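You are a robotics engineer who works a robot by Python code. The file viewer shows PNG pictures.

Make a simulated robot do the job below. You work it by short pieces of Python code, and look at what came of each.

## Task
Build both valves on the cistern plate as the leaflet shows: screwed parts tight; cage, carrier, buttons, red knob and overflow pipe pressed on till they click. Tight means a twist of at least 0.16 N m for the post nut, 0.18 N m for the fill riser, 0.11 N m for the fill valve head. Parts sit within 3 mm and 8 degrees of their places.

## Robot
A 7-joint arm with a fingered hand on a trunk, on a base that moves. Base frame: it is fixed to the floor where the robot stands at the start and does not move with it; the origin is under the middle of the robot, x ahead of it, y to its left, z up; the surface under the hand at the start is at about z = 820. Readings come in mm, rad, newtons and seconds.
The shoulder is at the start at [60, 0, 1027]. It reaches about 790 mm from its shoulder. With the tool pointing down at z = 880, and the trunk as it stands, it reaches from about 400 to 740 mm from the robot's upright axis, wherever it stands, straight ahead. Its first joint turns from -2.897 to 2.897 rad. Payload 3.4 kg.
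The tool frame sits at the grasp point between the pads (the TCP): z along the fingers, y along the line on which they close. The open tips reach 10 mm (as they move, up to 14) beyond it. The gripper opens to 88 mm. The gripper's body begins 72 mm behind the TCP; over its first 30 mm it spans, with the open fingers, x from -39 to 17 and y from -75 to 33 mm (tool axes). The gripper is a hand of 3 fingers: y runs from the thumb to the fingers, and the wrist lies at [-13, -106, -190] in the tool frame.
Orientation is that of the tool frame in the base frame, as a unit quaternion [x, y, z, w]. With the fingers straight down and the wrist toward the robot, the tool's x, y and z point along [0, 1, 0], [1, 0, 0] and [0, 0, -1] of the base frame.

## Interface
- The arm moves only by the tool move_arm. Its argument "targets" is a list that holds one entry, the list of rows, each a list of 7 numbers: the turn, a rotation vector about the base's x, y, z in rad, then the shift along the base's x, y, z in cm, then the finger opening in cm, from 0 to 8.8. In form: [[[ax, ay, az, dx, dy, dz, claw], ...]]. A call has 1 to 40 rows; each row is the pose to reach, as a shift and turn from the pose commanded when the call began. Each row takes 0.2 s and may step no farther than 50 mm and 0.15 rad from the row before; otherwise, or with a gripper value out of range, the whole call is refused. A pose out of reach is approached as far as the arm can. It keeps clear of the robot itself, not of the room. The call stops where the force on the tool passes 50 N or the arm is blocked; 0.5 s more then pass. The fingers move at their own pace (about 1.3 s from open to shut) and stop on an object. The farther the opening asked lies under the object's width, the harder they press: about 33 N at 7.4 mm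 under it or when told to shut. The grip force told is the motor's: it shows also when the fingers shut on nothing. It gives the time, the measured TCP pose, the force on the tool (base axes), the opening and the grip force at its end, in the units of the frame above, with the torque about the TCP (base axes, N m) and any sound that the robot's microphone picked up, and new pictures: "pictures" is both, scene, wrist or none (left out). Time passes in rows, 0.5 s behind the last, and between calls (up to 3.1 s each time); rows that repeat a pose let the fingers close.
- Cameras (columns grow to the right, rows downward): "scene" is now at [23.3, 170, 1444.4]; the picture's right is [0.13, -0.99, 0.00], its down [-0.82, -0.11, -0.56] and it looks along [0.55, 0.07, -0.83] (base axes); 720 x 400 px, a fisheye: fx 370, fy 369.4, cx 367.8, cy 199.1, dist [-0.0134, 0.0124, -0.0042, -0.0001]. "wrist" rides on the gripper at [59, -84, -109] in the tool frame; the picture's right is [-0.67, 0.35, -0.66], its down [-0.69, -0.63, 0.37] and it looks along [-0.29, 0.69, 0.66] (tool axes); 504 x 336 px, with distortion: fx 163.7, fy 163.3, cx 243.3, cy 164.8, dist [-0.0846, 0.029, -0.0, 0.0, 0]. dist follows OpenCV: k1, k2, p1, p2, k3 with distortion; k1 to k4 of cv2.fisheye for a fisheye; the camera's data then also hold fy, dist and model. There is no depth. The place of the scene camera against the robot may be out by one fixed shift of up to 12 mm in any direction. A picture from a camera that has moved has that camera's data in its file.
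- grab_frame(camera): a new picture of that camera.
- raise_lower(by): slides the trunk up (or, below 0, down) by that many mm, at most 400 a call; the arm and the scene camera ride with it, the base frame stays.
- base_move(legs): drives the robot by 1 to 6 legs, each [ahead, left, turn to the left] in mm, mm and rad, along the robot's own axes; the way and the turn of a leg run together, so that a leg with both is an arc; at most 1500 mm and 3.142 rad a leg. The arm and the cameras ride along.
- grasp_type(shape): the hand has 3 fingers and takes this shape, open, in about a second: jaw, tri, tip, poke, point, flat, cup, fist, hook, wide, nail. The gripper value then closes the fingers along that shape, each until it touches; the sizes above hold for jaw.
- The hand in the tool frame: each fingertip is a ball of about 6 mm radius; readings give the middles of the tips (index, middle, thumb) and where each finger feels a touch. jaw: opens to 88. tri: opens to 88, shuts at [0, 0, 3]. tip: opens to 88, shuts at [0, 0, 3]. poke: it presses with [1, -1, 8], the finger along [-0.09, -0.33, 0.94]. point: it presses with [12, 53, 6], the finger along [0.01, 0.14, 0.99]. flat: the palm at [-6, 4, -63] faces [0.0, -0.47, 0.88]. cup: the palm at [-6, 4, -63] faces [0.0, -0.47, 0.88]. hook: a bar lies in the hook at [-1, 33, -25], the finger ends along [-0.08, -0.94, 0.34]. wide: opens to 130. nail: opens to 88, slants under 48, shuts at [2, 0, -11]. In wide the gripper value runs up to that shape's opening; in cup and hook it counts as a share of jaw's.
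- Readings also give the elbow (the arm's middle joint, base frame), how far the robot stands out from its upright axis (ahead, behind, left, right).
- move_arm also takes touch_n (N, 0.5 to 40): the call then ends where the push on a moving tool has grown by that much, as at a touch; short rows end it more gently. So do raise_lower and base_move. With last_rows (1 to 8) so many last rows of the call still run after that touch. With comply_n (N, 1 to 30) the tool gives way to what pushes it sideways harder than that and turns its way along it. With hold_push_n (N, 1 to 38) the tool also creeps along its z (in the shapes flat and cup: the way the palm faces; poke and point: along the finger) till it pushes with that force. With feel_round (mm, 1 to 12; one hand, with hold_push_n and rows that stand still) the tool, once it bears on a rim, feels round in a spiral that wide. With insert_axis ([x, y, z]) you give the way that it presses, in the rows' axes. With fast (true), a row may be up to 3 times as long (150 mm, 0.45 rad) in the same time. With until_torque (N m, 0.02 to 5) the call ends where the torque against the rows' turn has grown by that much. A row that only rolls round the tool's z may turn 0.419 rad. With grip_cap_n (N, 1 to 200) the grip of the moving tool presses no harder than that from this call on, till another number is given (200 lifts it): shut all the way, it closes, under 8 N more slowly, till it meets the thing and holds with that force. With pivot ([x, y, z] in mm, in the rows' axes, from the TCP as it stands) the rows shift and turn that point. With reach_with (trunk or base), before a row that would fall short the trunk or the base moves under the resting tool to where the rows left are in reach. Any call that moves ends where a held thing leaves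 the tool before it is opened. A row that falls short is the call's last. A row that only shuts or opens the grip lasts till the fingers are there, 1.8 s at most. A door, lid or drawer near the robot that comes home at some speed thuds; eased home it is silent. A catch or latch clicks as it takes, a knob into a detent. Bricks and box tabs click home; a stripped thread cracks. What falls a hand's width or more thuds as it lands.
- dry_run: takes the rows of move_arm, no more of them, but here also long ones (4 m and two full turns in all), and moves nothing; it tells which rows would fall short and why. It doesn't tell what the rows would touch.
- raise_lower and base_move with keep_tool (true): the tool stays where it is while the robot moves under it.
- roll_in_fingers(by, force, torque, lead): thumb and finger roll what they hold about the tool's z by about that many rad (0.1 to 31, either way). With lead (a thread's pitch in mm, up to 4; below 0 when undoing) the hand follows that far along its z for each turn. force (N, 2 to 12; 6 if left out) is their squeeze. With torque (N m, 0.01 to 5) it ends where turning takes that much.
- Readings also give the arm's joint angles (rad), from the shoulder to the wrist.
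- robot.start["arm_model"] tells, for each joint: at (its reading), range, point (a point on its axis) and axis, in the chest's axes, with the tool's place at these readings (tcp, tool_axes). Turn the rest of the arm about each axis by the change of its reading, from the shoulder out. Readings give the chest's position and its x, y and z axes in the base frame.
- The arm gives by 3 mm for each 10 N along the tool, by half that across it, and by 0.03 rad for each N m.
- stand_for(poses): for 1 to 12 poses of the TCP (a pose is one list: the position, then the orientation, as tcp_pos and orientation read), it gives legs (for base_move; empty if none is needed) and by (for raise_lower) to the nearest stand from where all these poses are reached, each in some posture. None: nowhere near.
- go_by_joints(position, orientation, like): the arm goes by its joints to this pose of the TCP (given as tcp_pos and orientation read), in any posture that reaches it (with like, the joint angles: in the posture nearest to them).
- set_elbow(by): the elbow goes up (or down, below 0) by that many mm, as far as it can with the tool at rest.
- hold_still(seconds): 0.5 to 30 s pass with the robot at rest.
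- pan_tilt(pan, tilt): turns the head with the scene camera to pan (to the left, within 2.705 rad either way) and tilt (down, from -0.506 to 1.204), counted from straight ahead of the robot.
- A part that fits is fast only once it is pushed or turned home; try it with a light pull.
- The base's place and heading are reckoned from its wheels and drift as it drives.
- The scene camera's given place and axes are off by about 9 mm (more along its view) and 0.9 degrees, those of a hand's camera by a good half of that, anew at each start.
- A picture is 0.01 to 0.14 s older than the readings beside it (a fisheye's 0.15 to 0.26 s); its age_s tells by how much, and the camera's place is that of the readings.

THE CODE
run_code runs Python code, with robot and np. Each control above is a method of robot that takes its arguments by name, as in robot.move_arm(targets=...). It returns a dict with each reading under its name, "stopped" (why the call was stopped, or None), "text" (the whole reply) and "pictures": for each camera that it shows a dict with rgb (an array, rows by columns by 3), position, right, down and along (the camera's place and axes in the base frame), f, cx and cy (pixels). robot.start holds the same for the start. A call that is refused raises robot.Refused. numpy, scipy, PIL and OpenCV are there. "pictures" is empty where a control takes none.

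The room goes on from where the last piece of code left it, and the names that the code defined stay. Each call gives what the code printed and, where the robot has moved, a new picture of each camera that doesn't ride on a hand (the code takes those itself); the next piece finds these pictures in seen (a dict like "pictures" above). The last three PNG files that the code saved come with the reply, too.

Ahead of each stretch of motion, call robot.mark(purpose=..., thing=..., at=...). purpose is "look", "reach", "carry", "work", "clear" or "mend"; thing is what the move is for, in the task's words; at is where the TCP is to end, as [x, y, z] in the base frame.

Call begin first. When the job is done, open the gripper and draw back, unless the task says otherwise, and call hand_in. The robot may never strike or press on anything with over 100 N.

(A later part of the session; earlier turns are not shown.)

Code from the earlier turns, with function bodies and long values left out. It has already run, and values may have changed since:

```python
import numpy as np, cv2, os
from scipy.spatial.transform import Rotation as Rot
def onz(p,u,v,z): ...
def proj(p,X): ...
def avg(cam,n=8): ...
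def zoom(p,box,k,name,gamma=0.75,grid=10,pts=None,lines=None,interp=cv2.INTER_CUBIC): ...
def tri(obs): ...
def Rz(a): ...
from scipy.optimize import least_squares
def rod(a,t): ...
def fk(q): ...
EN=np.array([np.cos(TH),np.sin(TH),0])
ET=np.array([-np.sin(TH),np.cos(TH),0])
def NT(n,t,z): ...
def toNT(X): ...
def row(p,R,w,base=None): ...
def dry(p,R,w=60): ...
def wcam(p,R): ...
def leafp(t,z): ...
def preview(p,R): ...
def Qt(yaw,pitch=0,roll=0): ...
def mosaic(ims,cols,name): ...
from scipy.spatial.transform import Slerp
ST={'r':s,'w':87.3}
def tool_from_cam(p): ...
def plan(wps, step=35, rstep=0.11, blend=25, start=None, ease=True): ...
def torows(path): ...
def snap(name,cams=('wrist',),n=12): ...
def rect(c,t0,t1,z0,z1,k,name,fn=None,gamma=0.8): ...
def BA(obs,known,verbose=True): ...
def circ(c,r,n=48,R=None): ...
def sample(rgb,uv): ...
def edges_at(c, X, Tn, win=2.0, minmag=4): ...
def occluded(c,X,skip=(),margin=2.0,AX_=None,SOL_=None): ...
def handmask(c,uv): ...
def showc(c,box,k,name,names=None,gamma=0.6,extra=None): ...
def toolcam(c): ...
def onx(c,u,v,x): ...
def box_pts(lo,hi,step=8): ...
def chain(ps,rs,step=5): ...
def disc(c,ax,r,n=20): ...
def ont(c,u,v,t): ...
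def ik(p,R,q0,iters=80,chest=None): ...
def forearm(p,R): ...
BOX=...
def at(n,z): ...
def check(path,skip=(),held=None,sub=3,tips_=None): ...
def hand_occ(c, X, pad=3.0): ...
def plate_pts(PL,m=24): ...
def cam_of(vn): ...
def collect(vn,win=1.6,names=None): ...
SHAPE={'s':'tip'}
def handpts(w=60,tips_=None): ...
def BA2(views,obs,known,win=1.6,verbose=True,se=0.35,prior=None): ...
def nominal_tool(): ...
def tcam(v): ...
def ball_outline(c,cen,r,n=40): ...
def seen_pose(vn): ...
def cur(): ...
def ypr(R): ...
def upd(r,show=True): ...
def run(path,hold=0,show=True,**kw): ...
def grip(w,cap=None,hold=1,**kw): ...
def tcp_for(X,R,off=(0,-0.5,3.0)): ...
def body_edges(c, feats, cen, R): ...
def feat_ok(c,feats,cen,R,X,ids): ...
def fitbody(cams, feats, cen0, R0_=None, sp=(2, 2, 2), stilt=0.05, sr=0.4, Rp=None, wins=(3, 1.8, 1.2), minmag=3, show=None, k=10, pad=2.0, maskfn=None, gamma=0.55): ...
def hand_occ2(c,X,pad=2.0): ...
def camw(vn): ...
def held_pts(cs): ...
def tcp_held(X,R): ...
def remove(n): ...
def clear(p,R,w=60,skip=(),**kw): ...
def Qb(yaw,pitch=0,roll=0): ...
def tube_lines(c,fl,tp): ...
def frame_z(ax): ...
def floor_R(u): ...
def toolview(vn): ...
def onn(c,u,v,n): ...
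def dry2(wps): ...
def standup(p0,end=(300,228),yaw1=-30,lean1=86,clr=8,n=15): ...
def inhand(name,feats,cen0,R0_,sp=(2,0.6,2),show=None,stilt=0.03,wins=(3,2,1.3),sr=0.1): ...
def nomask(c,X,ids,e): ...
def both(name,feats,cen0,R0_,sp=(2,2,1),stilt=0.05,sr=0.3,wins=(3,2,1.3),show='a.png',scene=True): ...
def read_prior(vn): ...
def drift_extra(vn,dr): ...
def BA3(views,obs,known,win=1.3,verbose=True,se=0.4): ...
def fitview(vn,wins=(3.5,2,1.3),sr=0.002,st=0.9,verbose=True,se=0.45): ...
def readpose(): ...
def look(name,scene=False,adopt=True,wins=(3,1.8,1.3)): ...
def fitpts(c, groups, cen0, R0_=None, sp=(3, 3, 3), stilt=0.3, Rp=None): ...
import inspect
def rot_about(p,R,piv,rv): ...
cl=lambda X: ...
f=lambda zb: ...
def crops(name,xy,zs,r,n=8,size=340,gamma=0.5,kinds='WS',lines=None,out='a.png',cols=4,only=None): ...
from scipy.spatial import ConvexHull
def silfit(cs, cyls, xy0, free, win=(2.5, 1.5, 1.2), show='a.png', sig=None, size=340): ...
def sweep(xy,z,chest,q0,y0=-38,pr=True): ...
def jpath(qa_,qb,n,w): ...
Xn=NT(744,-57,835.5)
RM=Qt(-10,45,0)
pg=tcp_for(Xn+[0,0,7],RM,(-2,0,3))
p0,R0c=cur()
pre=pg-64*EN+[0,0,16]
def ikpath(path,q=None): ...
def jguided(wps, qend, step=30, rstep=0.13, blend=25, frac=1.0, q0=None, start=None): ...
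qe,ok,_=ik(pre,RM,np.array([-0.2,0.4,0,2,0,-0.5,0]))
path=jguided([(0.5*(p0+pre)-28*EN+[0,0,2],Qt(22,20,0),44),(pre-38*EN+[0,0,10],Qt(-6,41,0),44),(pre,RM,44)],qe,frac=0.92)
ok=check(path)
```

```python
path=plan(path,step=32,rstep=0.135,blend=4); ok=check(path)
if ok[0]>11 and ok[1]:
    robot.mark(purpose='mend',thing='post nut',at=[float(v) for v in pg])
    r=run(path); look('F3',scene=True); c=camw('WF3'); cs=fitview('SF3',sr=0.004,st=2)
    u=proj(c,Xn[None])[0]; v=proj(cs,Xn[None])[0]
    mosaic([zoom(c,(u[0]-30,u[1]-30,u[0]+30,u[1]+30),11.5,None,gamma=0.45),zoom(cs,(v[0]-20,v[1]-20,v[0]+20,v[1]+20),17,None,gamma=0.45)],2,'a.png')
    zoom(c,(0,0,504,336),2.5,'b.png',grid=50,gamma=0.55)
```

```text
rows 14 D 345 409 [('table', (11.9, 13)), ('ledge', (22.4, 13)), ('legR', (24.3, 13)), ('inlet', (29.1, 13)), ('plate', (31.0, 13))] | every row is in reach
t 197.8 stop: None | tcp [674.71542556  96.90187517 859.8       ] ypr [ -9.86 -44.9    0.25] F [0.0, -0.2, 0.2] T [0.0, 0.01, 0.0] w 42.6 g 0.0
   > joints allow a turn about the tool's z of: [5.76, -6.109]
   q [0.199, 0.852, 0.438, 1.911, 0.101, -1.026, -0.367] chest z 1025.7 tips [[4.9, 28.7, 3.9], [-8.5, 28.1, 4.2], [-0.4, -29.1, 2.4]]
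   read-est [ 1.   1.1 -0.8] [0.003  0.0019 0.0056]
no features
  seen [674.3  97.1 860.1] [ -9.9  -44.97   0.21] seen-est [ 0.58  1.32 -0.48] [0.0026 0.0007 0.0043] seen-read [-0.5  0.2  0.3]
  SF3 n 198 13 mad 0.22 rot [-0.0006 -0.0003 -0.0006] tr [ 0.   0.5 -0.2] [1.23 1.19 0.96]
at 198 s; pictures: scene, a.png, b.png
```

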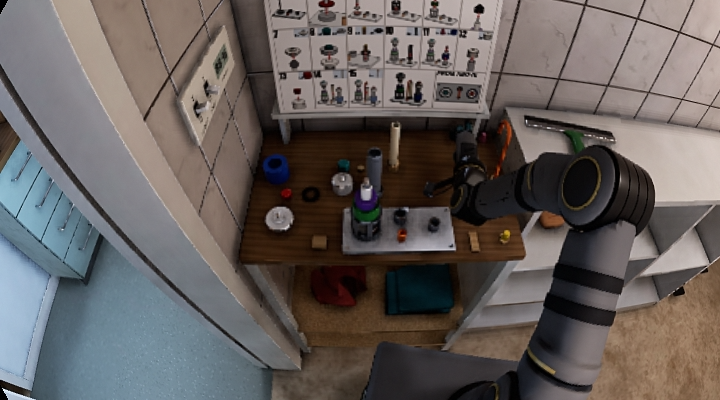

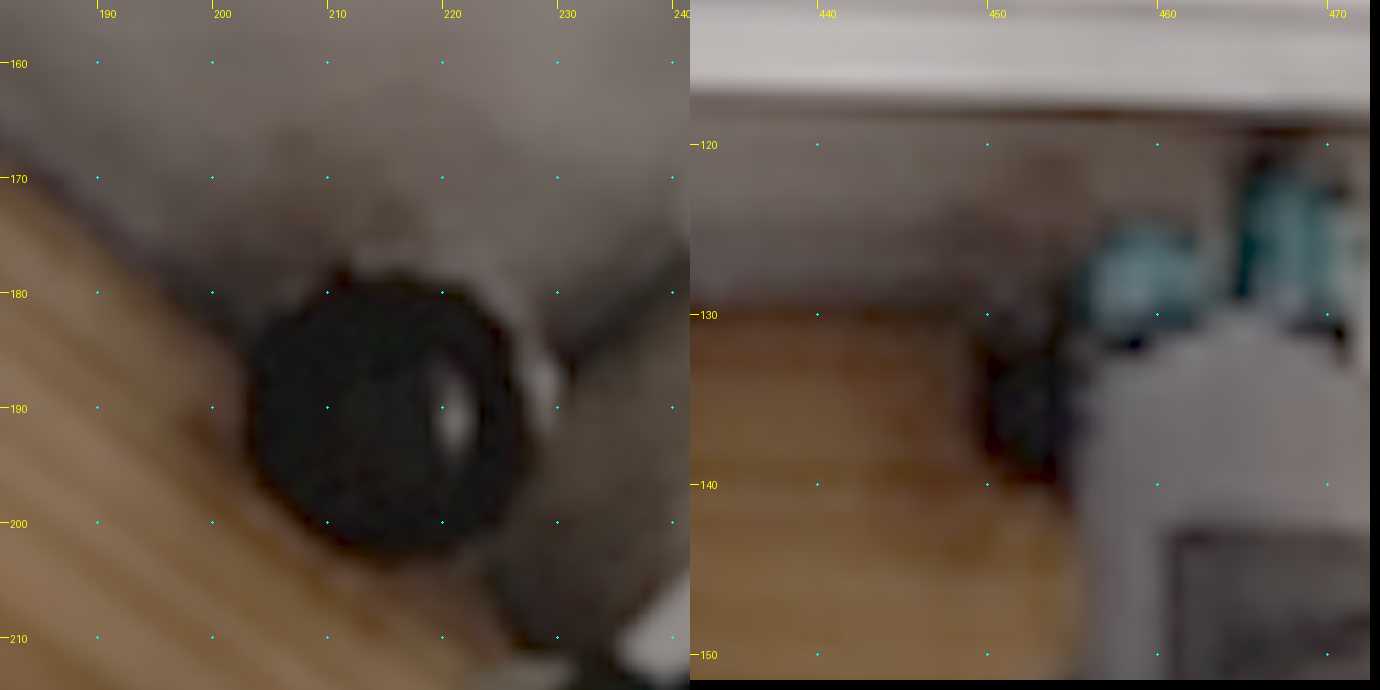

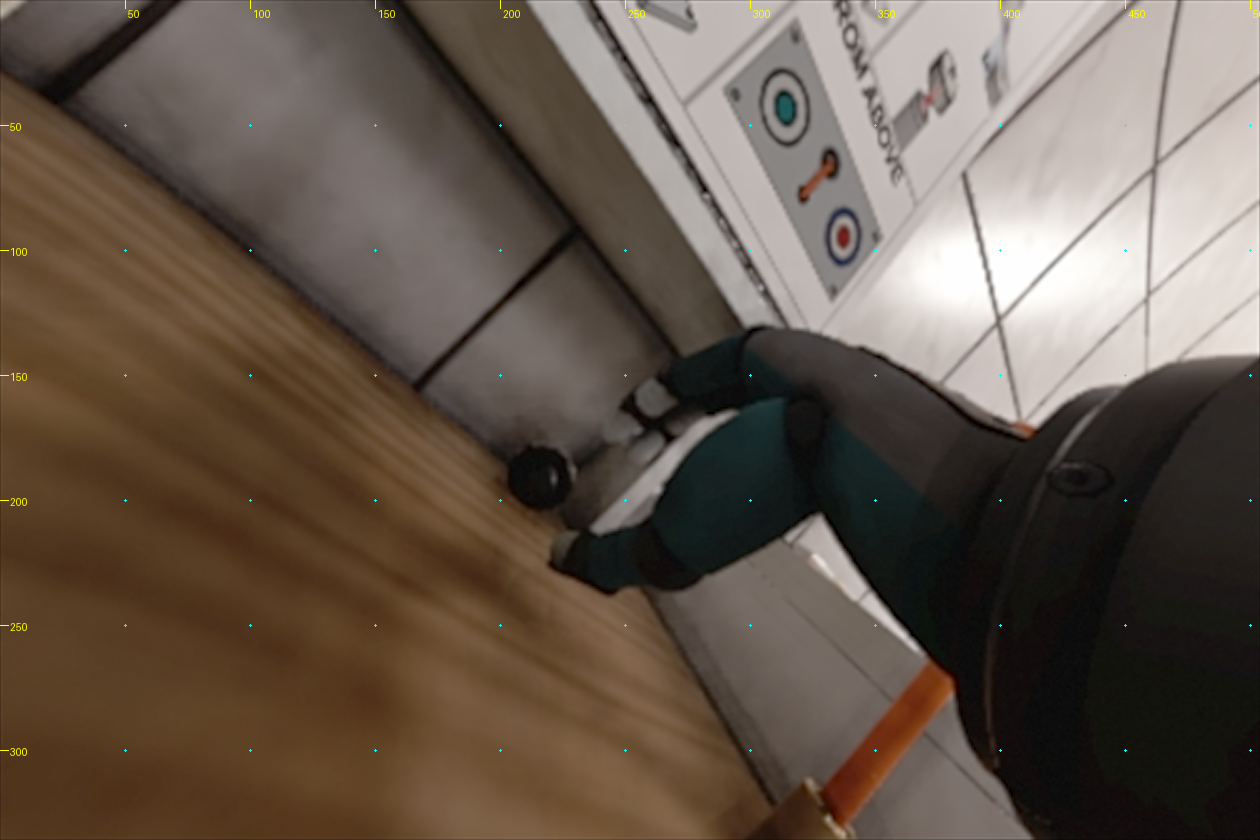

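```python
c3=camw('WF3'); cE=camw('WE3'); cS=cam_of('SF3')
def cylhulls(c,cen,R,cyls):
    H=[]
    for r_,z0,z1 in cyls:
        X=np.vstack([circ(cen+R.apply([0,0,z0]),r_,48,R),circ(cen+R.apply([0,0,z1]),r_,48,R)]); uv=proj(c,X); H.append(uv[ConvexHull(uv).vertices])
    return H
def sdH(H,q): return np.min([[-cv2.pointPolygonTest(h.astype(np.float32),(float(a),float(b)),True) for a,b in q] for h in H],axis=0)
def drawc(c,cen,R,cyls,box,k,gamma=0.45):
    Ls=[(lambda u:np.vstack([u,u[:1]]))(proj(c,circ(cen+R.apply([0,0,z]),r_,48,R))) for r_,z0,z1 in cyls for z in (z0,z1)]
    return zoom(c,box,k,None,gamma=gamma,lines=Ls,grid=0)
NUT=[(15.7,-7.3,7.3),(7.5,7.3,16.5)]
e3=np.array([(202.8,191),(203.2,185.5),(206,181),(211,178.3),(216,177.6),(221,178.5),(226,181.5),(229.8,186),(230,191),(227.5,197),(223.5,201.5),(218,204),(213,203.8),(208,201.5),(204.5,197)])
eE=np.array([(265.8,268),(267,263.5),(271,261),(277,261.3),(280.5,263),(282,268),(280.5,274),(270,273)])
eS=np.array([(449.3,136),(449.5,132),(450.5,139.5),(453,140.3)])
ims=[]
for a0 in (180,150,210,0):
    def geo(x): ax=np.cos(x[2])*EN+np.sin(x[2])*ET; return NT(x[0],x[1],835.3),frame_z(ax)
    fn=lambda x:np.r_[sdH(cylhulls(c3,*geo(x),NUT),e3)/0.5,sdH(cylhulls(cE,*geo(x),NUT),eE)/0.8,sdH(cylhulls(cS,*geo(x),NUT),eS)/0.8]
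    so=least_squares(fn,[748,-57,np.radians(a0)],jac=lambda x:np.stack([(fn(x+d)-fn(x-d))/2/d.max() for d in np.diag([.2,.2,.02])],1),loss='soft_l1'); print(a0,so.x[:2].round(1),np.degrees(so.x[2]).round(),so.cost.round(1))
    if a0 in(180,0): ims+=[drawc(c3,*geo(so.x),NUT,(195,170,240,215),10),drawc(cE,*geo(so.x),NUT,(258,252,290,284),14),drawc(cS,*geo(so.x),NUT,(442,122,466,146),18)]
mosaic(ims,3,'a.png')
for uv in ((100,108),(166,155),(190,175)): print(toNT(onz(c3,*uv,819.5)))
```

```text
180 [737.8 -62.4] 180.0 17.9
150 [737.8 -62.2] 173.0 17.9
210 [737.8 -62.4] 540.0 17.9
0 [736.9 -62.6] -35.0 16.0
[755.89834011  83.74368626 819.5       ]
[778.86874284   4.87002774 819.5       ]
[777.10338889 -36.42509577 819.5       ]
at 198 s; pictures: a.png
```

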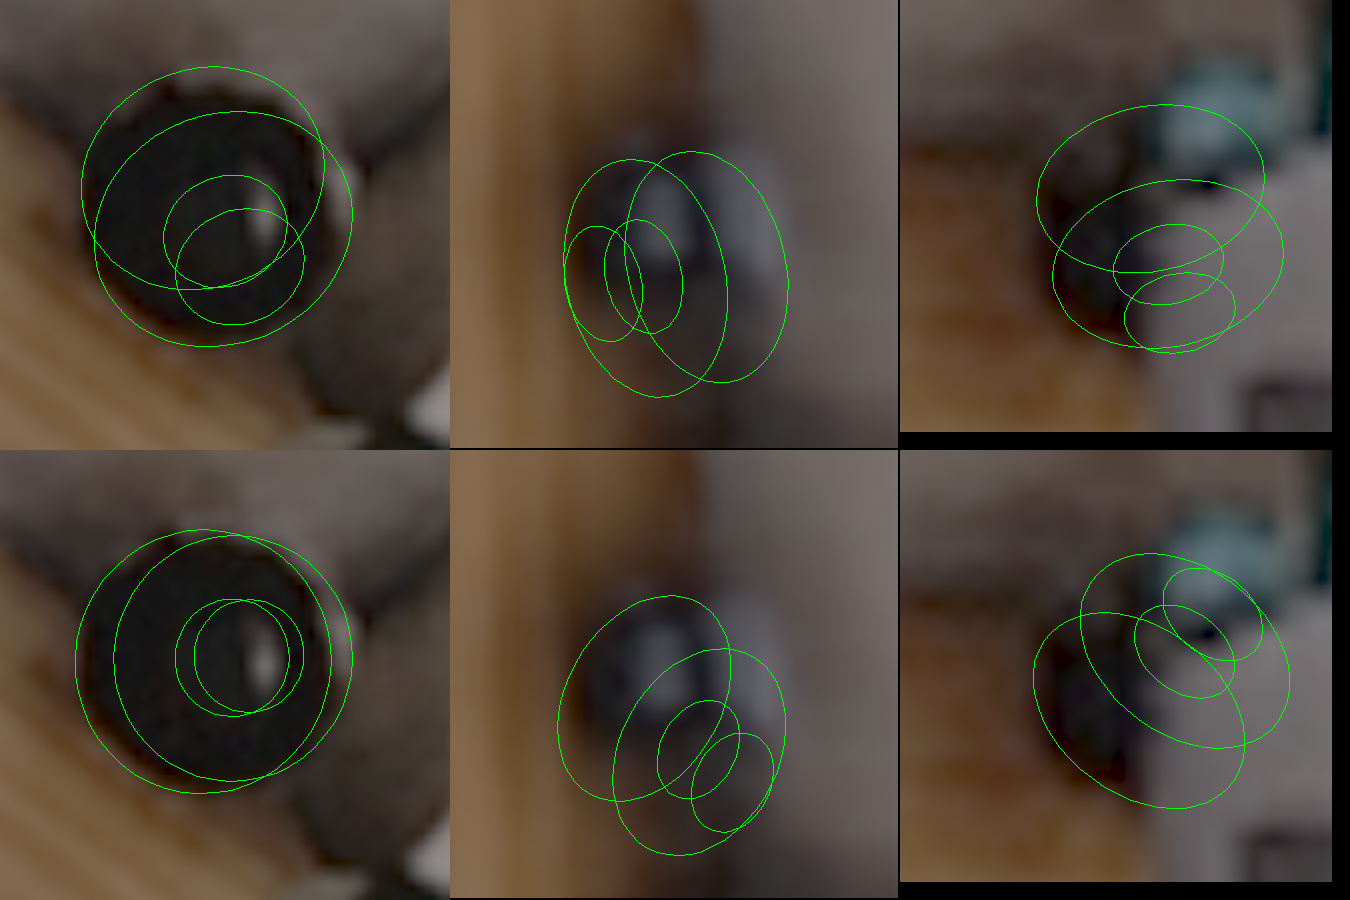

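```python
pa_=avg('wrist',60); g=np.asarray(pa_['rgb'],float).mean(2); print(g[185:198,206:226].round().astype(int))
im1=np.clip((g-0)/14,0,1)*255; im2=np.clip(g/40,0,1)*255
mosaic([zoom(np.stack([im]*3,-1),(196,172,236,210),17,None,gamma=1) for im in (im1,im2)],2,'a.png')
```

```text
[[ 1  1  1  1  1  1  1  1  1  1  1  1  1  1  1  1  1  1  1  1]
 [ 1  1  1  1  1  1  1  2  1  1  1  1  1  2  3  2  1  1  1  1]
 [ 1  1  1  1  1  1  1  1  1  1  1  2  2  4  5  5  2  1  1  1]
 [ 1  1  1  1  1  1  1  2  2  2  2  2  2  3  7 11  5  1  1  1]
 [ 1  1  1  1  1  1  2  2  2  2  2  2  2  3  9 17  8  2  1  1]
 [ 1  1  1  1  1  1  2  2  2  2  2  2  2  3 13 26 14  2  0  1]
 [ 1  1  1  1  1  1  2  2  2  2  2  2  2  3 18 36 19  3  0  1]
 [ 1  1  1  1  1  1  2  2  2  2  2  2  2  2 13 28 14  2  1  1]
 [ 1  1  1  1  1  1  1  2  2  2  2  2  2  2  6 15  7  1  1  1]
 [ 1  1  1  1  1  1  1  1  2  2  2  2  2  2  3  6  3  1  1  1]
 [ 1  1  1  1  1  1  1  1  1  2  2  2  2  2  2  4  2  1  1  1]
 [ 1  1  1  1  1  1  1  1  1  1  2  2  2  1  2  2  1  1  1  1]
 [ 1  1  1  1  1  1  1  1  1  1  1  1  1  1  2  1  1  1  1  1]]
at 198 s; pictures: a.png
```

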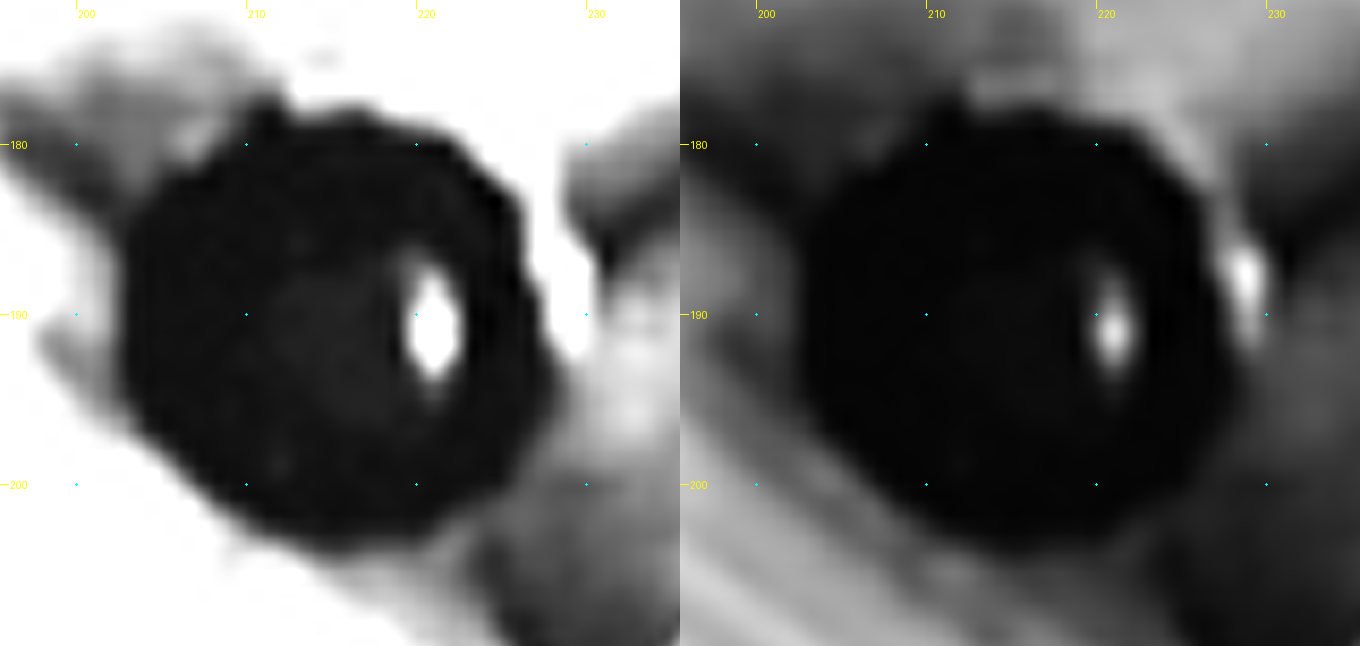

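```python
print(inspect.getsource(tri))
cn=toNT(c3['position']); print('cam',cn)
def ray(c,u,v):
    X=onz(c,u,v,0.0) ; d=X-c['position']; d/=np.linalg.norm(d); return d if d@c['along']>0 else -d
d=ray(c3,215.4,190.9); dn=toNT(d); print(dn,np.degrees(np.arctan2(-dn[1],-dn[0])),np.degrees(np.arcsin(dn[2])))
for D in (190,199,208): print(D,cn+dn*D)
dE=toNT(ray(cE,272.5,267)); ce=toNT(cE['position']); print('E3 boss highlight',[ (ce+dE*(z-ce[2])/dE[2]).round(1) for z in (842,)]); dE=toNT(ray(cE,278.5,266)); print('body highlight',(ce+dE*(850.5-ce[2])/dE[2]).round(1))
SHAPE['s']='tip'; Xn=NT(743,-62,835.3); res=[]
for yaw in (35,45,55,65,75):
  for pit in (-15,0,15):
    for lean in (-35,-40,-45,-50,-55):
        R=Qt(yaw,pit,lean); pg=tcp_for(Xn,R,(0,0,3))
        o,D=clear(pg,R,42,top=3); res.append((o[0][1],yaw,pit,lean,o,D))
SHAPE['s']='jaw'
for yaw in (35,45,55,65,75):
    for r_ in sorted([x for x in res if x[1]==yaw],key=lambda t:-t[0])[:3]: print(r_)
```

```text
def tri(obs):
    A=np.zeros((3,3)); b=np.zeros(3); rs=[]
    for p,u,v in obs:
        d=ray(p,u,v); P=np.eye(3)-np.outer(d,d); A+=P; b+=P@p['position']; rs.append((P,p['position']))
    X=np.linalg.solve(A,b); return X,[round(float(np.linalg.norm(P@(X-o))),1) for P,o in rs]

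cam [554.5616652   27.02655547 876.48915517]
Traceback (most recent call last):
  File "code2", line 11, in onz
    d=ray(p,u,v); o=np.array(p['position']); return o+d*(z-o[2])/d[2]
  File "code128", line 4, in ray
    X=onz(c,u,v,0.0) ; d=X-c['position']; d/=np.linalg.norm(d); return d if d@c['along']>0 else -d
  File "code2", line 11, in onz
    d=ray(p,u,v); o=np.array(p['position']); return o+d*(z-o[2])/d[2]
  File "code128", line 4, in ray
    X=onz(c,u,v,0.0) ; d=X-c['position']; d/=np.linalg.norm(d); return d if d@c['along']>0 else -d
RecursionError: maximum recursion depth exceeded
at 198 s; pictures: none, as the robot has not moved
```

```python
import linecache,ast
def restore(name):
    for k in sorted([k for k in linecache.cache if k.startswith('code')],key=lambda s:int(s[4:]))[:-3][::-1]:
        src=''.join(linecache.getlines(k))
        try: t=ast.parse(src)
        except Exception: continue
        for nd in t.body:
            if isinstance(nd,ast.FunctionDef) and nd.name==name and 'onz(c,u,v,0.0)' not in src:
                s=ast.get_source_segment(src,nd); exec(s,globals()); return k,s
print(restore('ray'))
d=ray(c3,215.4,190.9); d/=np.linalg.norm(d); dn=toNT(d); print(dn,np.degrees(np.arctan2(-dn[1],-dn[0])),np.degrees(np.arcsin(dn[2])))
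for D in (190,199,208): print(D,cn+dn*D)
dE=toNT(ray(cE,272.5,267)); ce=toNT(cE['position']); print('E3 boss highlight',[ (ce+dE*(z-ce[2])/dE[2]).round(1) for z in (842,)]); dE=toNT(ray(cE,278.5,266)); print('body highlight',(ce+dE*(850.5-ce[2])/dE[2]).round(1))
SHAPE['s']='tip'; Xn=NT(743,-62,835.3); res=[]
for yaw in (35,45,55,65,75):
  for pit in (-15,0,15):
    for lean in (-35,-40,-45,-50,-55):
        R=Qt(yaw,pit,lean); pg=tcp_for(Xn,R,(0,0,3))
        o,D=clear(pg,R,42,top=3); res.append((o[0][1],yaw,pit,lean,o,D))
SHAPE['s']='jaw'
for yaw in (35,45,55,65,75):
    for r_ in sorted([x for x in res if x[1]==yaw],key=lambda t:-t[0])[:3]: print(r_)
# names defined so far, to avoid overwriting more of them
FUN=sorted(k for k,v in globals().items() if inspect.isfunction(v)); print(FUN)
```

```text
('code2', "def ray(p,u,v):\n    K=np.array([[p['f'],0,p['cx']],[0,p['fy'],p['cy']],[0,0,1.]])\n    pt=np.array([[[u,v]]],float)\n    if p['model']=='fisheye': q=cv2.fisheye.undistortPoints(pt,K,np.array(p['dist'],float))[0,0]\n    else: q=cv2.undistortPointsIter(pt,K,np.array(p['dist'],float),None,None,(cv2.TERM_CRITERIA_COUNT|cv2.TERM_CRITERIA_EPS,100,1e-9))[0,0]\n    d=q[0]*np.array(p['right'])+q[1]*np.array(p['down'])+np.array(p['along'])\n    return d/np.linalg.norm(d)")
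[ 0.87952378 -0.4298946  -0.20403075] 153.95148945418305 -11.772766063237238
190 [721.67118393 -54.6534187  837.72331235]
199 [729.58689797 -58.52247011 835.88703559]
208 [737.50261202 -62.39152152 834.05075882]
E3 boss highlight [array([727.4, -53.8, 842. ])]
body highlight [736.8 -52.5 850.5]
(-4.8, 35, 15, -40, [('wallB', -4.8), ('table', 1.6), ('ledge', 2.1)], 470)
(-4.8, 35, 15, -45, [('wallB', -4.8), ('table', 1.5), ('ledge', 6.8)], 465)
(-4.8, 35, 15, -50, [('wallB', -4.8), ('table', -1.5), ('legR', 9.1)], 463)
(-1.8, 45, 15, -40, [('wallB', -1.8), ('hookbase', -0.0), ('table', 1.6)], 474)
(-1.8, 45, 15, -45, [('wallB', -1.8), ('table', 1.5), ('legR', 5.4)], 467)
(-1.8, 45, 15, -50, [('wallB', -1.8), ('table', -1.5), ('legR', 5.5)], 461)
(1.2, 55, 0, -55, [('wallB', 1.2), ('legR', 1.9), ('ledge', 8.3)], 469)
(0.1, 55, 0, -50, [('ledge', 0.1), ('wallB', 1.1), ('legR', 1.8)], 477)
(-1.5, 55, 15, -50, [('table', -1.5), ('hookbase', -0.3), ('wallB', 1.8)], 468)
(-1.3, 65, -15, -55, [('ledge', -1.3), ('legR', 0.3), ('table', 1.9)], 484)
(-9.4, 65, 0, -55, [('hookbase', -9.4), ('legR', -0.6), ('wallB', 5.3)], 476)
(-10.3, 65, -15, -50, [('ledge', -10.3), ('legR', 0.3), ('table', 1.9)], 494)
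(-11.6, 75, -15, -50, [('hookbase', -11.6), ('hook2', -11.0), ('ledge', -9.8)], 500)
(-12.9, 75, 15, -35, [('hookbase', -12.9), ('legR', -8.4), ('hook2', -7.7)], 539)
(-15.4, 75, -15, -55, [('hookbase', -15.4), ('hook2', -7.4), ('legR', -1.3)], 490)
['BA', 'BA2', 'BA3', 'NT', 'Qb', 'Qt', 'Qy', 'Rt', 'Rz', '_clear', 'at', 'avg', 'ball_outline', 'body_edges', 'both', 'box_pts', 'cam_of', 'camw', 'chain', 'check', 'circ', 'cl', 'clear', 'collect', 'corr', 'crops', 'cur', 'cylhulls', 'disc', 'drawc', 'drift_extra', 'dry', 'dry2', 'edges_at', 'f', 'feat_ok', 'fitbody', 'fitpts', 'fitview', 'fk', 'floor_R', 'fn', 'forearm', 'frame_z', 'gaussian_filter1d', 'geo', 'grip', 'hand_occ', 'hand_occ2', 'handmask', 'handpts', 'held_pts', 'ik', 'ikpath', 'inhand', 'jguided', 'jpath', 'leafp', 'least_squares', 'look', 'map_coordinates', 'mosaic', 'nomask', 'nominal_tool', 'occluded', 'onn', 'ont', 'onx', 'onz', 'plan', 'plate_pts', 'preview', 'proj', 'ray', 'read_prior', 'readpose', 'rect', 'remove', 'restore', 'rod', 'rot_about', 'row', 'run', 'sample', 'save', 'sdH', 'seen_pose', 'showc', 'silfit', 'snap', 'standup', 'sweep', 'tcam', 'tcp_for', 'tcp_held', 'toNT', 'tool_from_cam', 'toolcam', 'toolview', 'torows', 'tri', 'tube_lines', 'upd', 'wcam', 'ypr', 'zoom']
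at 198 s; pictures: none, as the robot has not moved
```

```python
mosaic([zoom(c3,(215,150,300,235),8,None,gamma=0.5),zoom(cE,(255,275,315,335),11.3,None,gamma=0.6)],2,'a.png')
cT=camw('WT2'); zoom(cT,(250,70,310,140),10,'b.png',gamma=0.6)
SHAPE['s']='tip'; res=[]; az=np.radians(157); an=np.cos(az)*EN+np.sin(az)*ET; Xb=NT(731,-58.5,835.5)+6.3*an
def sidegrip(delta,phi,beta):
    a=Rz(np.radians(delta)).apply(an); y=np.cross(a,[0,0,1.]); y=Rot.from_rotvec(a*np.radians(phi)).apply(y); up=np.cross(y,a)
    z=-(a*np.cos(np.radians(beta))+up*np.sin(np.radians(beta))); return Rot.from_matrix(np.stack([np.cross(y,z),y,z],1))
for delta in (-20,-10,0):
  for phi in (-30,-15,0,15,30):
    for beta in (15,25,35,45,55):
        R=sidegrip(delta,phi,beta); pg=tcp_for(Xb,R,(0,0,3)); o,D=clear(pg,R,24,top=4); res.append((min(v+(6 if n=='table' else 0) for n,v in o),delta,phi,beta,ypr(R),o,D))
SHAPE['s']='jaw'
for delta in (-20,-10,0):
    for r_ in sorted([x for x in res if x[1]==delta],key=lambda t:-t[0])[:4]: print(r_)
```

```text
(12.5, -20, 0, 35, array([ 47.,   0., -55.]), [('table', 8.6), ('ledge', 12.5), ('legR', 17.0), ('wallB', 22.1)], 451)
(10.2, -20, 15, 25, array([ 47.,  15., -65.]), [('table', 4.2), ('legR', 17.5), ('ledge', 20.7), ('wallB', 22.5)], 458)
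(9.2, -20, -15, 45, array([ 47., -15., -45.]), [('table', 4.0), ('ledge', 9.2), ('legR', 17.2), ('leaf0', 21.6)], 450)
(3.6, -20, 30, 25, array([ 47.,  30., -65.]), [('table', -2.4), ('ledge', 12.2), ('under', 18.6), ('legR', 18.9)], 479)
(14.0, -10, 0, 35, array([ 57.,  -0., -55.]), [('table', 8.6), ('ledge', 14.0), ('legR', 14.8), ('chrome', 24.2)], 452)
(10.2, -10, 15, 25, array([ 57.,  15., -65.]), [('table', 4.2), ('legR', 15.5), ('ledge', 24.6), ('wallB', 25.0)], 450)
(6.6, -10, 15, 35, array([ 57.,  15., -55.]), [('table', 4.4), ('ledge', 6.6), ('legR', 15.5), ('leaf0', 18.7)], 466)
(3.6, -10, 30, 25, array([ 57.,  30., -65.]), [('table', -2.4), ('legR', 17.1), ('ledge', 18.5), ('under', 18.6)], 466)
(9.5, 0, 15, 35, array([ 67.,  15., -55.]), [('table', 4.4), ('ledge', 9.5), ('legR', 13.9), ('hookbase', 18.9)], 466)
(6.1, 0, 15, 25, array([ 67.,  15., -65.]), [('table', 4.2), ('chrome', 6.1), ('legR', 13.9), ('hookbase', 24.5)], 450)
(4.0, 0, 30, 35, array([ 67.,  30., -55.]), [('table', -0.0), ('ledge', 4.0), ('leaf0', 15.0), ('legR', 15.7)], 479)
(3.6, 0, 0, 35, array([ 67.,   0., -55.]), [('hookbase', 3.6), ('chrome', 5.5), ('table', 8.6), ('legR', 13.1)], 460)
at 198 s; pictures: a.png, b.png
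```

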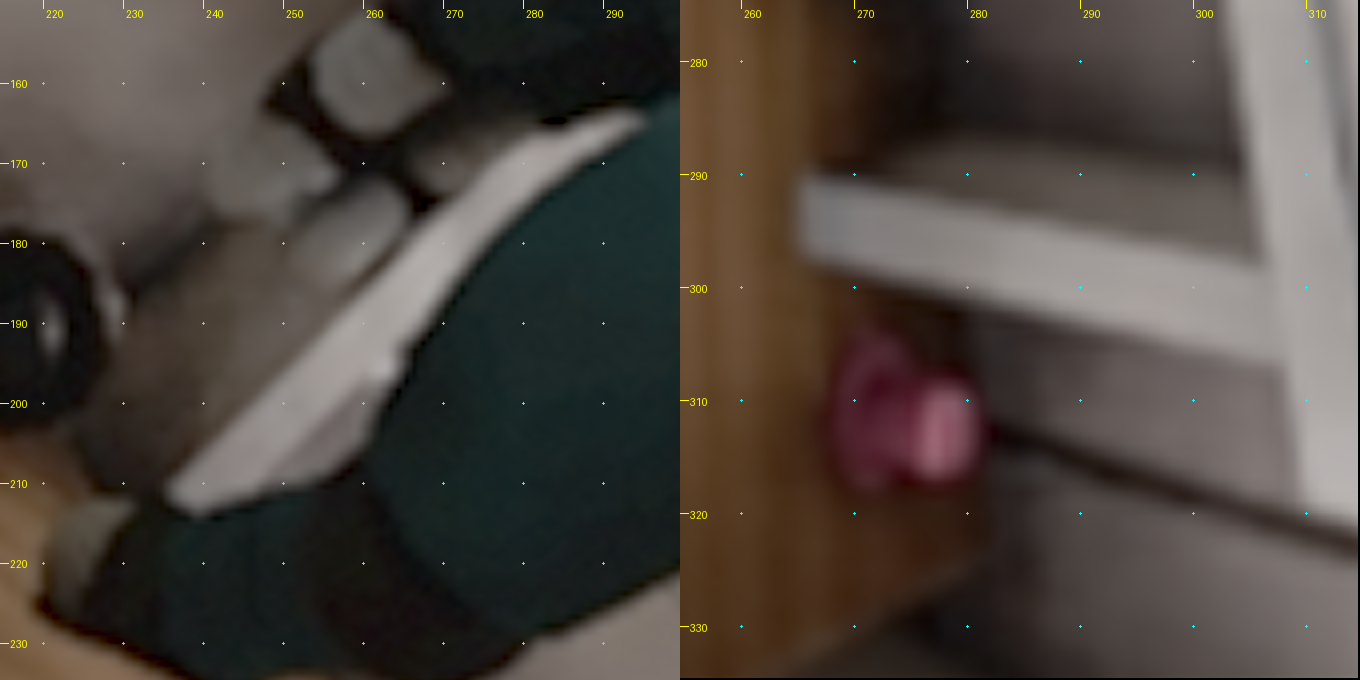

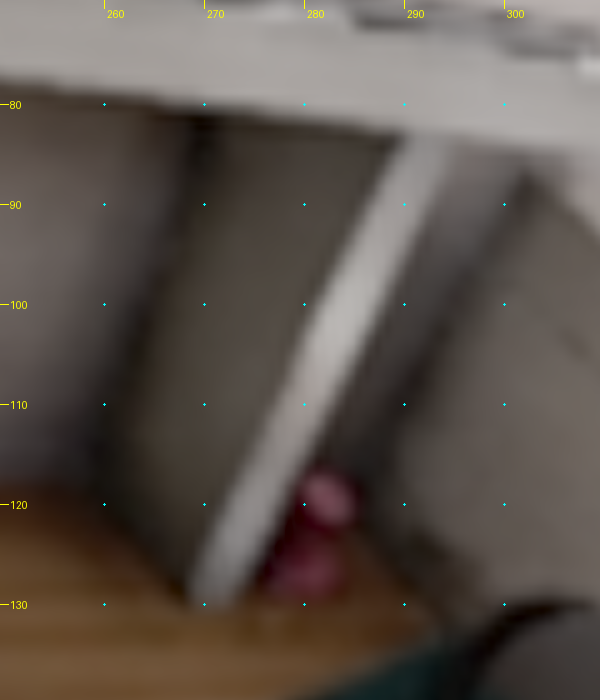

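```python
for a,b in (((265,290.3),(268,129)),((265.3,297),(273,130.5))):
    X,e=tri([(cE,*a),(cT,*b)]); print(toNT(X).round(1),e, toNT(onz(cE,*a,819.5)).round(1))
print('pink top',[ (toNT(x[0]).round(1),x[1]) for x in [tri([(cE,278,312.5),(cT,282,119.5)])]])
def boxlines(c,name):
    lo,hi=np.array(BOX[name],float); L=[]
    for i in range(3):
        j,k=[a for a in range(3) if a!=i]
        for u in (lo[j],hi[j]):
            for v in (lo[k],hi[k]):
                Q=np.zeros((30,3)); Q[:,i]=np.linspace(lo[i],hi[i],30); Q[:,j]=u; Q[:,k]=v; X=np.array([NT(*q) for q in Q]); dd=X-c['position']; m=(dd@c['along'])/np.linalg.norm(dd,axis=1)>0.45
                if m.sum()>1: L.append(proj(c,X[m]))
    return L
mosaic([zoom(c3,(150,0,400,250),2.8,None,gamma=0.55,grid=50,lines=boxlines(c3,'ledge')+boxlines(c3,'legR')),zoom(cE,(230,200,366,336),5.1,None,gamma=0.55,grid=50,lines=boxlines(cE,'ledge')+boxlines(cE,'legR'))],2,'a.png')
```

```text
[728.  -98.  818.2] [1.5, 1.5] [724.3 -97.4 819.5]
[ 725.3 -109.4  817.9] [0.2, 0.2] [ 723.8 -108.9  819.5]
pink top [(array([ 740.8, -135.1,  834.7]), [0.2, 0.2])]
at 198 s; pictures: a.png
```

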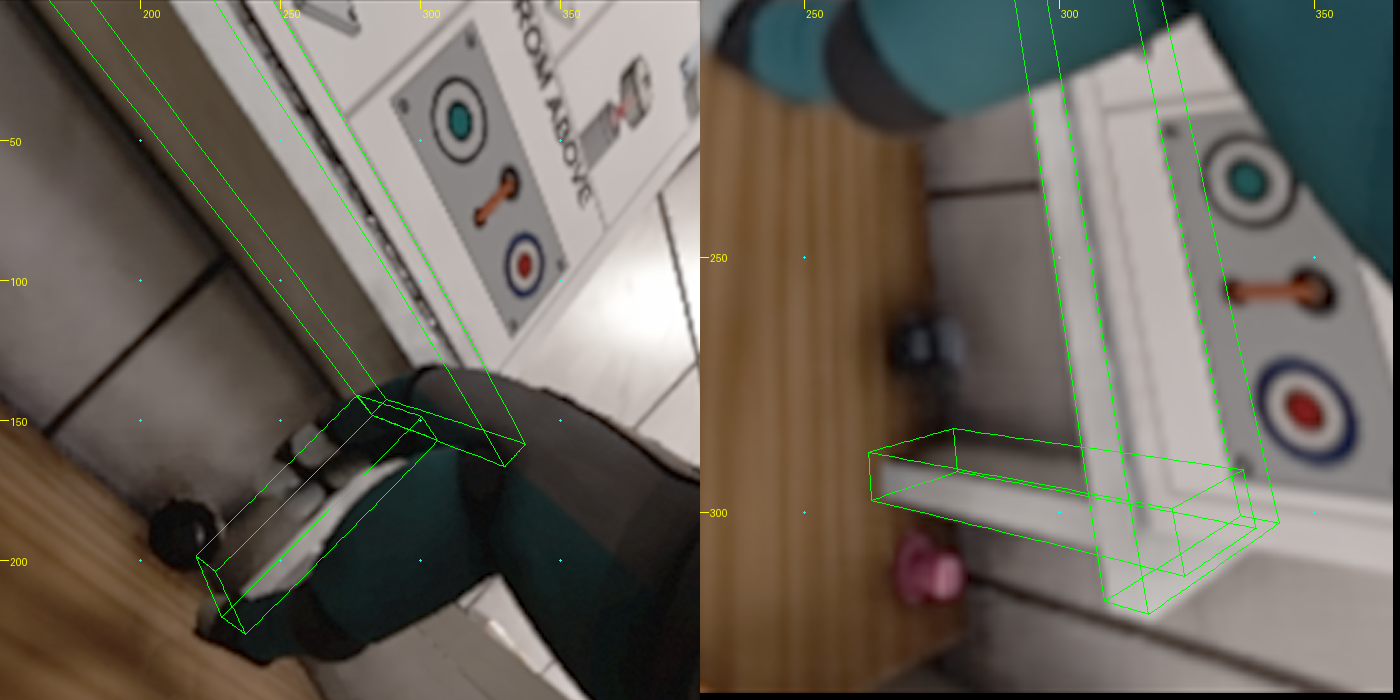

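```python
def edge_nz(obs):
    A=[];b=[]
    for c,u,v in obs:
        o=toNT(c['position']); d=toNT(ray(c,u,v)); nrm=np.array([-d[2],d[0]]); nrm/=np.linalg.norm(nrm); A.append(nrm); b.append(nrm@o[[0,2]])
    x=np.linalg.lstsq(np.array(A),np.array(b),rcond=None)[0]; return x.round(1),(np.array(A)@x-b).round(1)
print('bottom',edge_nz([(c3,211,0),(c3,270,91),(c3,297,127),(cE,295,220),(cE,303,275),(cE,309,316),(cT,252,77.5),(cT,290,82.7)]))
print('top',edge_nz([(c3,232,0),(c3,290,95),(cE,301,220),(cE,315,316)]))
print('end',[toNT(onn(cE,309,319,680)).round(1)] if True else 0)
```

```text
bottom (array([680.9, 938.2]), array([-0.5,  1.2, -1.1, -0.8, -0.6, -0.4,  1. ,  1.1]))
top (array([679.8, 949.7]), array([-0.4,  0.4, -1.1,  1.1]))
end [array([ 680. , -108.2,  938.5])]
at 198 s; pictures: none, as the robot has not moved
```

```python
BOX['ledge']=([678,-110,937.5],[770,346,953]); BOX['legR']=([722,-110,820],[770,-96,940]); BOX['legL']=([722,332,820],[770,348,940])
SHAPE['s']='tip'; res=[]
for delta in (-15,-10,-5,0):
  for phi in (0,5,10,15):
    for beta in (25,30,35,40):
        R=sidegrip(delta,phi,beta); pg=tcp_for(Xb,R,(0,0,3)); o,D=clear(pg,R,24,top=4); res.append((min(v+(7 if n=='table' else 0) for n,v in o),delta,phi,beta,ypr(R),o,D))
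for delta in (-15,-10,-5,0):
    for r_ in sorted([x for x in res if x[1]==delta],key=lambda t:-t[0])[:2]: print(r_)
SHAPE['s']='jaw'
RB=sidegrip(-8,5,32); pg=tcp_for(Xb,RB,(0,0,3)); pre=pg+38*an+[0,0,16]
q0=np.array(ST['r']['joint angles'])
for s in ([0.2,.8,.4,1.9,-1,-1,0],[0.2,.8,.4,1.9,1,1,-1.5],[0,.8,0,1.9,-0.5,-1,-1]):
    print(ik(pg,RB,np.array(s))[0].round(2),ik(pg,RB,np.array(s))[1])
```

```text
(14.4, -15, 5, 30, array([ 52.,   5., -60.]), [('table', 7.4), ('ledge', 15.2), ('legR', 21.2), ('wallB', 23.4)], 449)
(12.9, -15, 10, 30, array([ 52.,  10., -60.]), [('table', 5.9), ('ledge', 13.6), ('legR', 21.4), ('wallB', 23.5)], 454)
(14.4, -10, 5, 30, array([ 57.,   5., -60.]), [('table', 7.4), ('ledge', 16.4), ('legR', 19.9), ('chrome', 23.9)], 448)
(12.9, -10, 10, 30, array([ 57.,  10., -60.]), [('table', 5.9), ('ledge', 15.0), ('legR', 20.1), ('wallB', 24.8)], 452)
(12.9, -5, 10, 30, array([ 62.,  10., -60.]), [('table', 5.9), ('ledge', 16.5), ('chrome', 16.8), ('legR', 19.0)], 453)
(12.5, -5, 5, 30, array([ 62.,   5., -60.]), [('table', 7.4), ('chrome', 12.5), ('ledge', 17.5), ('legR', 18.8)], 450)
(11.3, 0, 15, 30, array([ 67.,  15., -60.]), [('table', 4.3), ('chrome', 15.6), ('ledge', 16.9), ('legR', 18.3)], 457)
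(9.5, 0, 10, 35, array([ 67.,  10., -55.]), [('table', 5.9), ('ledge', 9.5), ('hookbase', 11.3), ('legR', 18.0)], 463)
[-0.18  0.85 -0.06  1.58 -0.56 -0.43 -0.83] True
[ 0.51  1.12  0.89  1.58  0.29 -0.33 -2.4 ] True
[-0.11  0.85  0.03  1.58 -0.53 -0.41 -0.93] True
at 198 s; pictures: none, as the robot has not moved
```

```python
RB=sidegrip(-9,5,30); pg=tcp_for(Xb,RB,(0,0,3)); pre=pg+34*an+[0,0,16]
p0,R0c=cur(); sl=Slerp([0,1],Rot.concatenate([R0c,RB]))
path=plan([(0.5*(p0+pre)+[0,0,14]-6*EN,sl(0.5),60),(pre,RB,80)],step=30,rstep=0.135,blend=30)
ok=check(path); SHAPE['s']='tip'; print(clear(pre,RB,88,top=4)); SHAPE['s']='jaw'
if ok[0]>10 and ok[1]:
    r=run(path); r=upd(robot.grasp_type(shape='tip')); SHAPE['s']='tip'; ST['w']=88
    look('G3',scene=True); c=camw('WG3'); cs=fitview('SG3',sr=0.004,st=2)
    u=proj(c,Xb[None])[0]; v=proj(cs,Xb[None])[0]
    mosaic([zoom(c,(u[0]-30,u[1]-30,u[0]+30,u[1]+30),11.5,None,gamma=0.4),zoom(cs,(v[0]-20,v[1]-20,v[0]+20,v[1]+20),17,None,gamma=0.45)],2,'a.png')
    zoom(c,(0,0,504,336),2.5,'b.png',grid=50,gamma=0.55)
```

```text
rows 12 D 388 414 [('ledge', (8.1, 4)), ('table', (11.6, 0)), ('plate', (11.8, 7)), ('leaf0', (18.6, 7)), ('inlet', (25.7, 4))] | every row is in reach
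([('ledge', 19.1), ('table', 20.6), ('plate', 26.6), ('leaf0', 32.4)], 414)
at 198 s; pictures: scene
```

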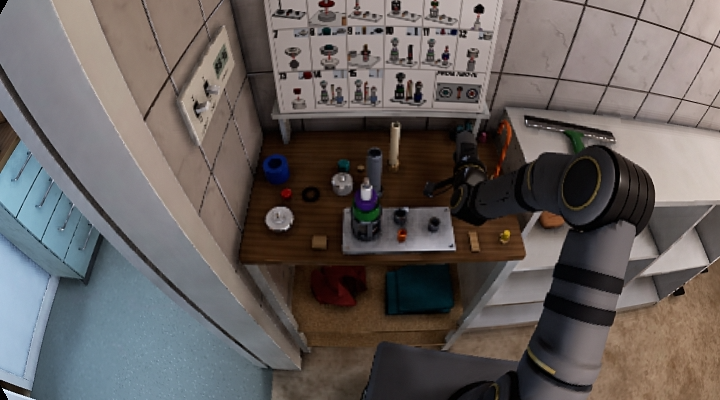

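```python
def minclear(path,skip=(),held=None):
    return min((clear(p,R,w,skip=skip,held=held,top=1)[0][0][::-1]) for p,R,w in path)
best=[]
for dn_ in (-6,-14,-22):
  for dz in (4,10,16):
    for tilt in (0,5,10):
        pth=plan([(0.5*(p0+pre)+[0,0,dz]+dn_*EN,Rot.from_rotvec(ET*np.radians(tilt))*sl(0.5),44),(pre,RB,60)],step=30,rstep=0.135,blend=30)
        best.append((minclear(pth[1:]),dn_,dz,tilt,pth))
best.sort(key=lambda t:-t[0][0]); print([b[:4] for b in best[:5]]); path=best[0][4]
ok=check(path)
if ok[0]>11 and ok[1]:
    r=run(path); r=upd(robot.grasp_type(shape='tip')); SHAPE['s']='tip'; ST['w']=88
    look('G3',scene=True); c=camw('WG3'); cs=fitview('SG3',sr=0.004,st=2)
    u=proj(c,Xb[None])[0]; v=proj(cs,Xb[None])[0]
    mosaic([zoom(c,(u[0]-30,u[1]-30,u[0]+30,u[1]+30),11.5,None,gamma=0.4),zoom(cs,(v[0]-20,v[1]-20,v[0]+20,v[1]+20),17,None,gamma=0.45)],2,'a.png')
    zoom(c,(0,0,504,336),2.5,'b.png',grid=50,gamma=0.55)
```

```text
[((14.2, 'table'), -22, 10, 5), ((13.7, 'ledge'), -22, 10, 10), ((13.0, 'table'), -22, 4, 10), ((13.0, 'plate'), -22, 16, 0), ((12.6, 'table'), -14, 4, 5)]
rows 13 D 380 414 [('table', (11.7, 0)), ('ledge', (15.6, 3)), ('plate', (16.8, 9)), ('inlet', (17.4, 5)), ('leaf0', (23.7, 8))] | every row is in reach
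t 200.8 stop: None | tcp [683.41542556 112.70187517 852.4       ] ypr [ 58.29   4.73 -60.01] F [-0.5, -0.1, 1.3] T [-0.01, 0.03, 0.02] w 59.9 g 0.1
   > joints allow a turn about the tool's z of: [6.283, -3.316]
   q [-0.103, 0.728, 0.086, 1.784, -0.309, -0.482, -1.168] chest z 1025.7 tips [[5.0, 36.2, 3.7], [-9.7, 36.1, 4.6], [-0.8, -36.1, 2.1]]
   read-est [-0.5  0.9 -0.6] [ 0.0045 -0.0017  0.0051]
t 201.7 stop: None | tcp [683.51542556 112.50187517 852.4       ] ypr [ 58.12   4.76 -60.08] F [0.0, -0.5, -0.2] T [0.01, -0.01, 0.01] w 81.9 g 0.0
   q [-0.103, 0.728, 0.086, 1.784, -0.309, -0.482, -1.168] chest z 1025.7 tips [[0.3, 48.9, 2.0], [-7.1, -2.9, -37.2], [-0.7, -49.1, 2.1]]
  WG3 n 9 1 mad 0.13 rot [-0.0014 -0.      0.0012] tr [-1.   1.2 -1.2] [0.49 0.76 0.52]
  seen [682.3 113.6 851. ] [ 58.11   4.84 -60.05] seen-est [-1.58  1.79 -1.98] [ 0.0024 -0.0018  0.002 ] seen-read [-1.2  1.1 -1.4]
  SG3 n 214 13 mad 0.22 rot [-0.0006 -0.0003 -0.0005] tr [-0.2  0.3  0.3] [1.19 1.16 0.92]
at 202 s; pictures: scene, a.png, b.png
```

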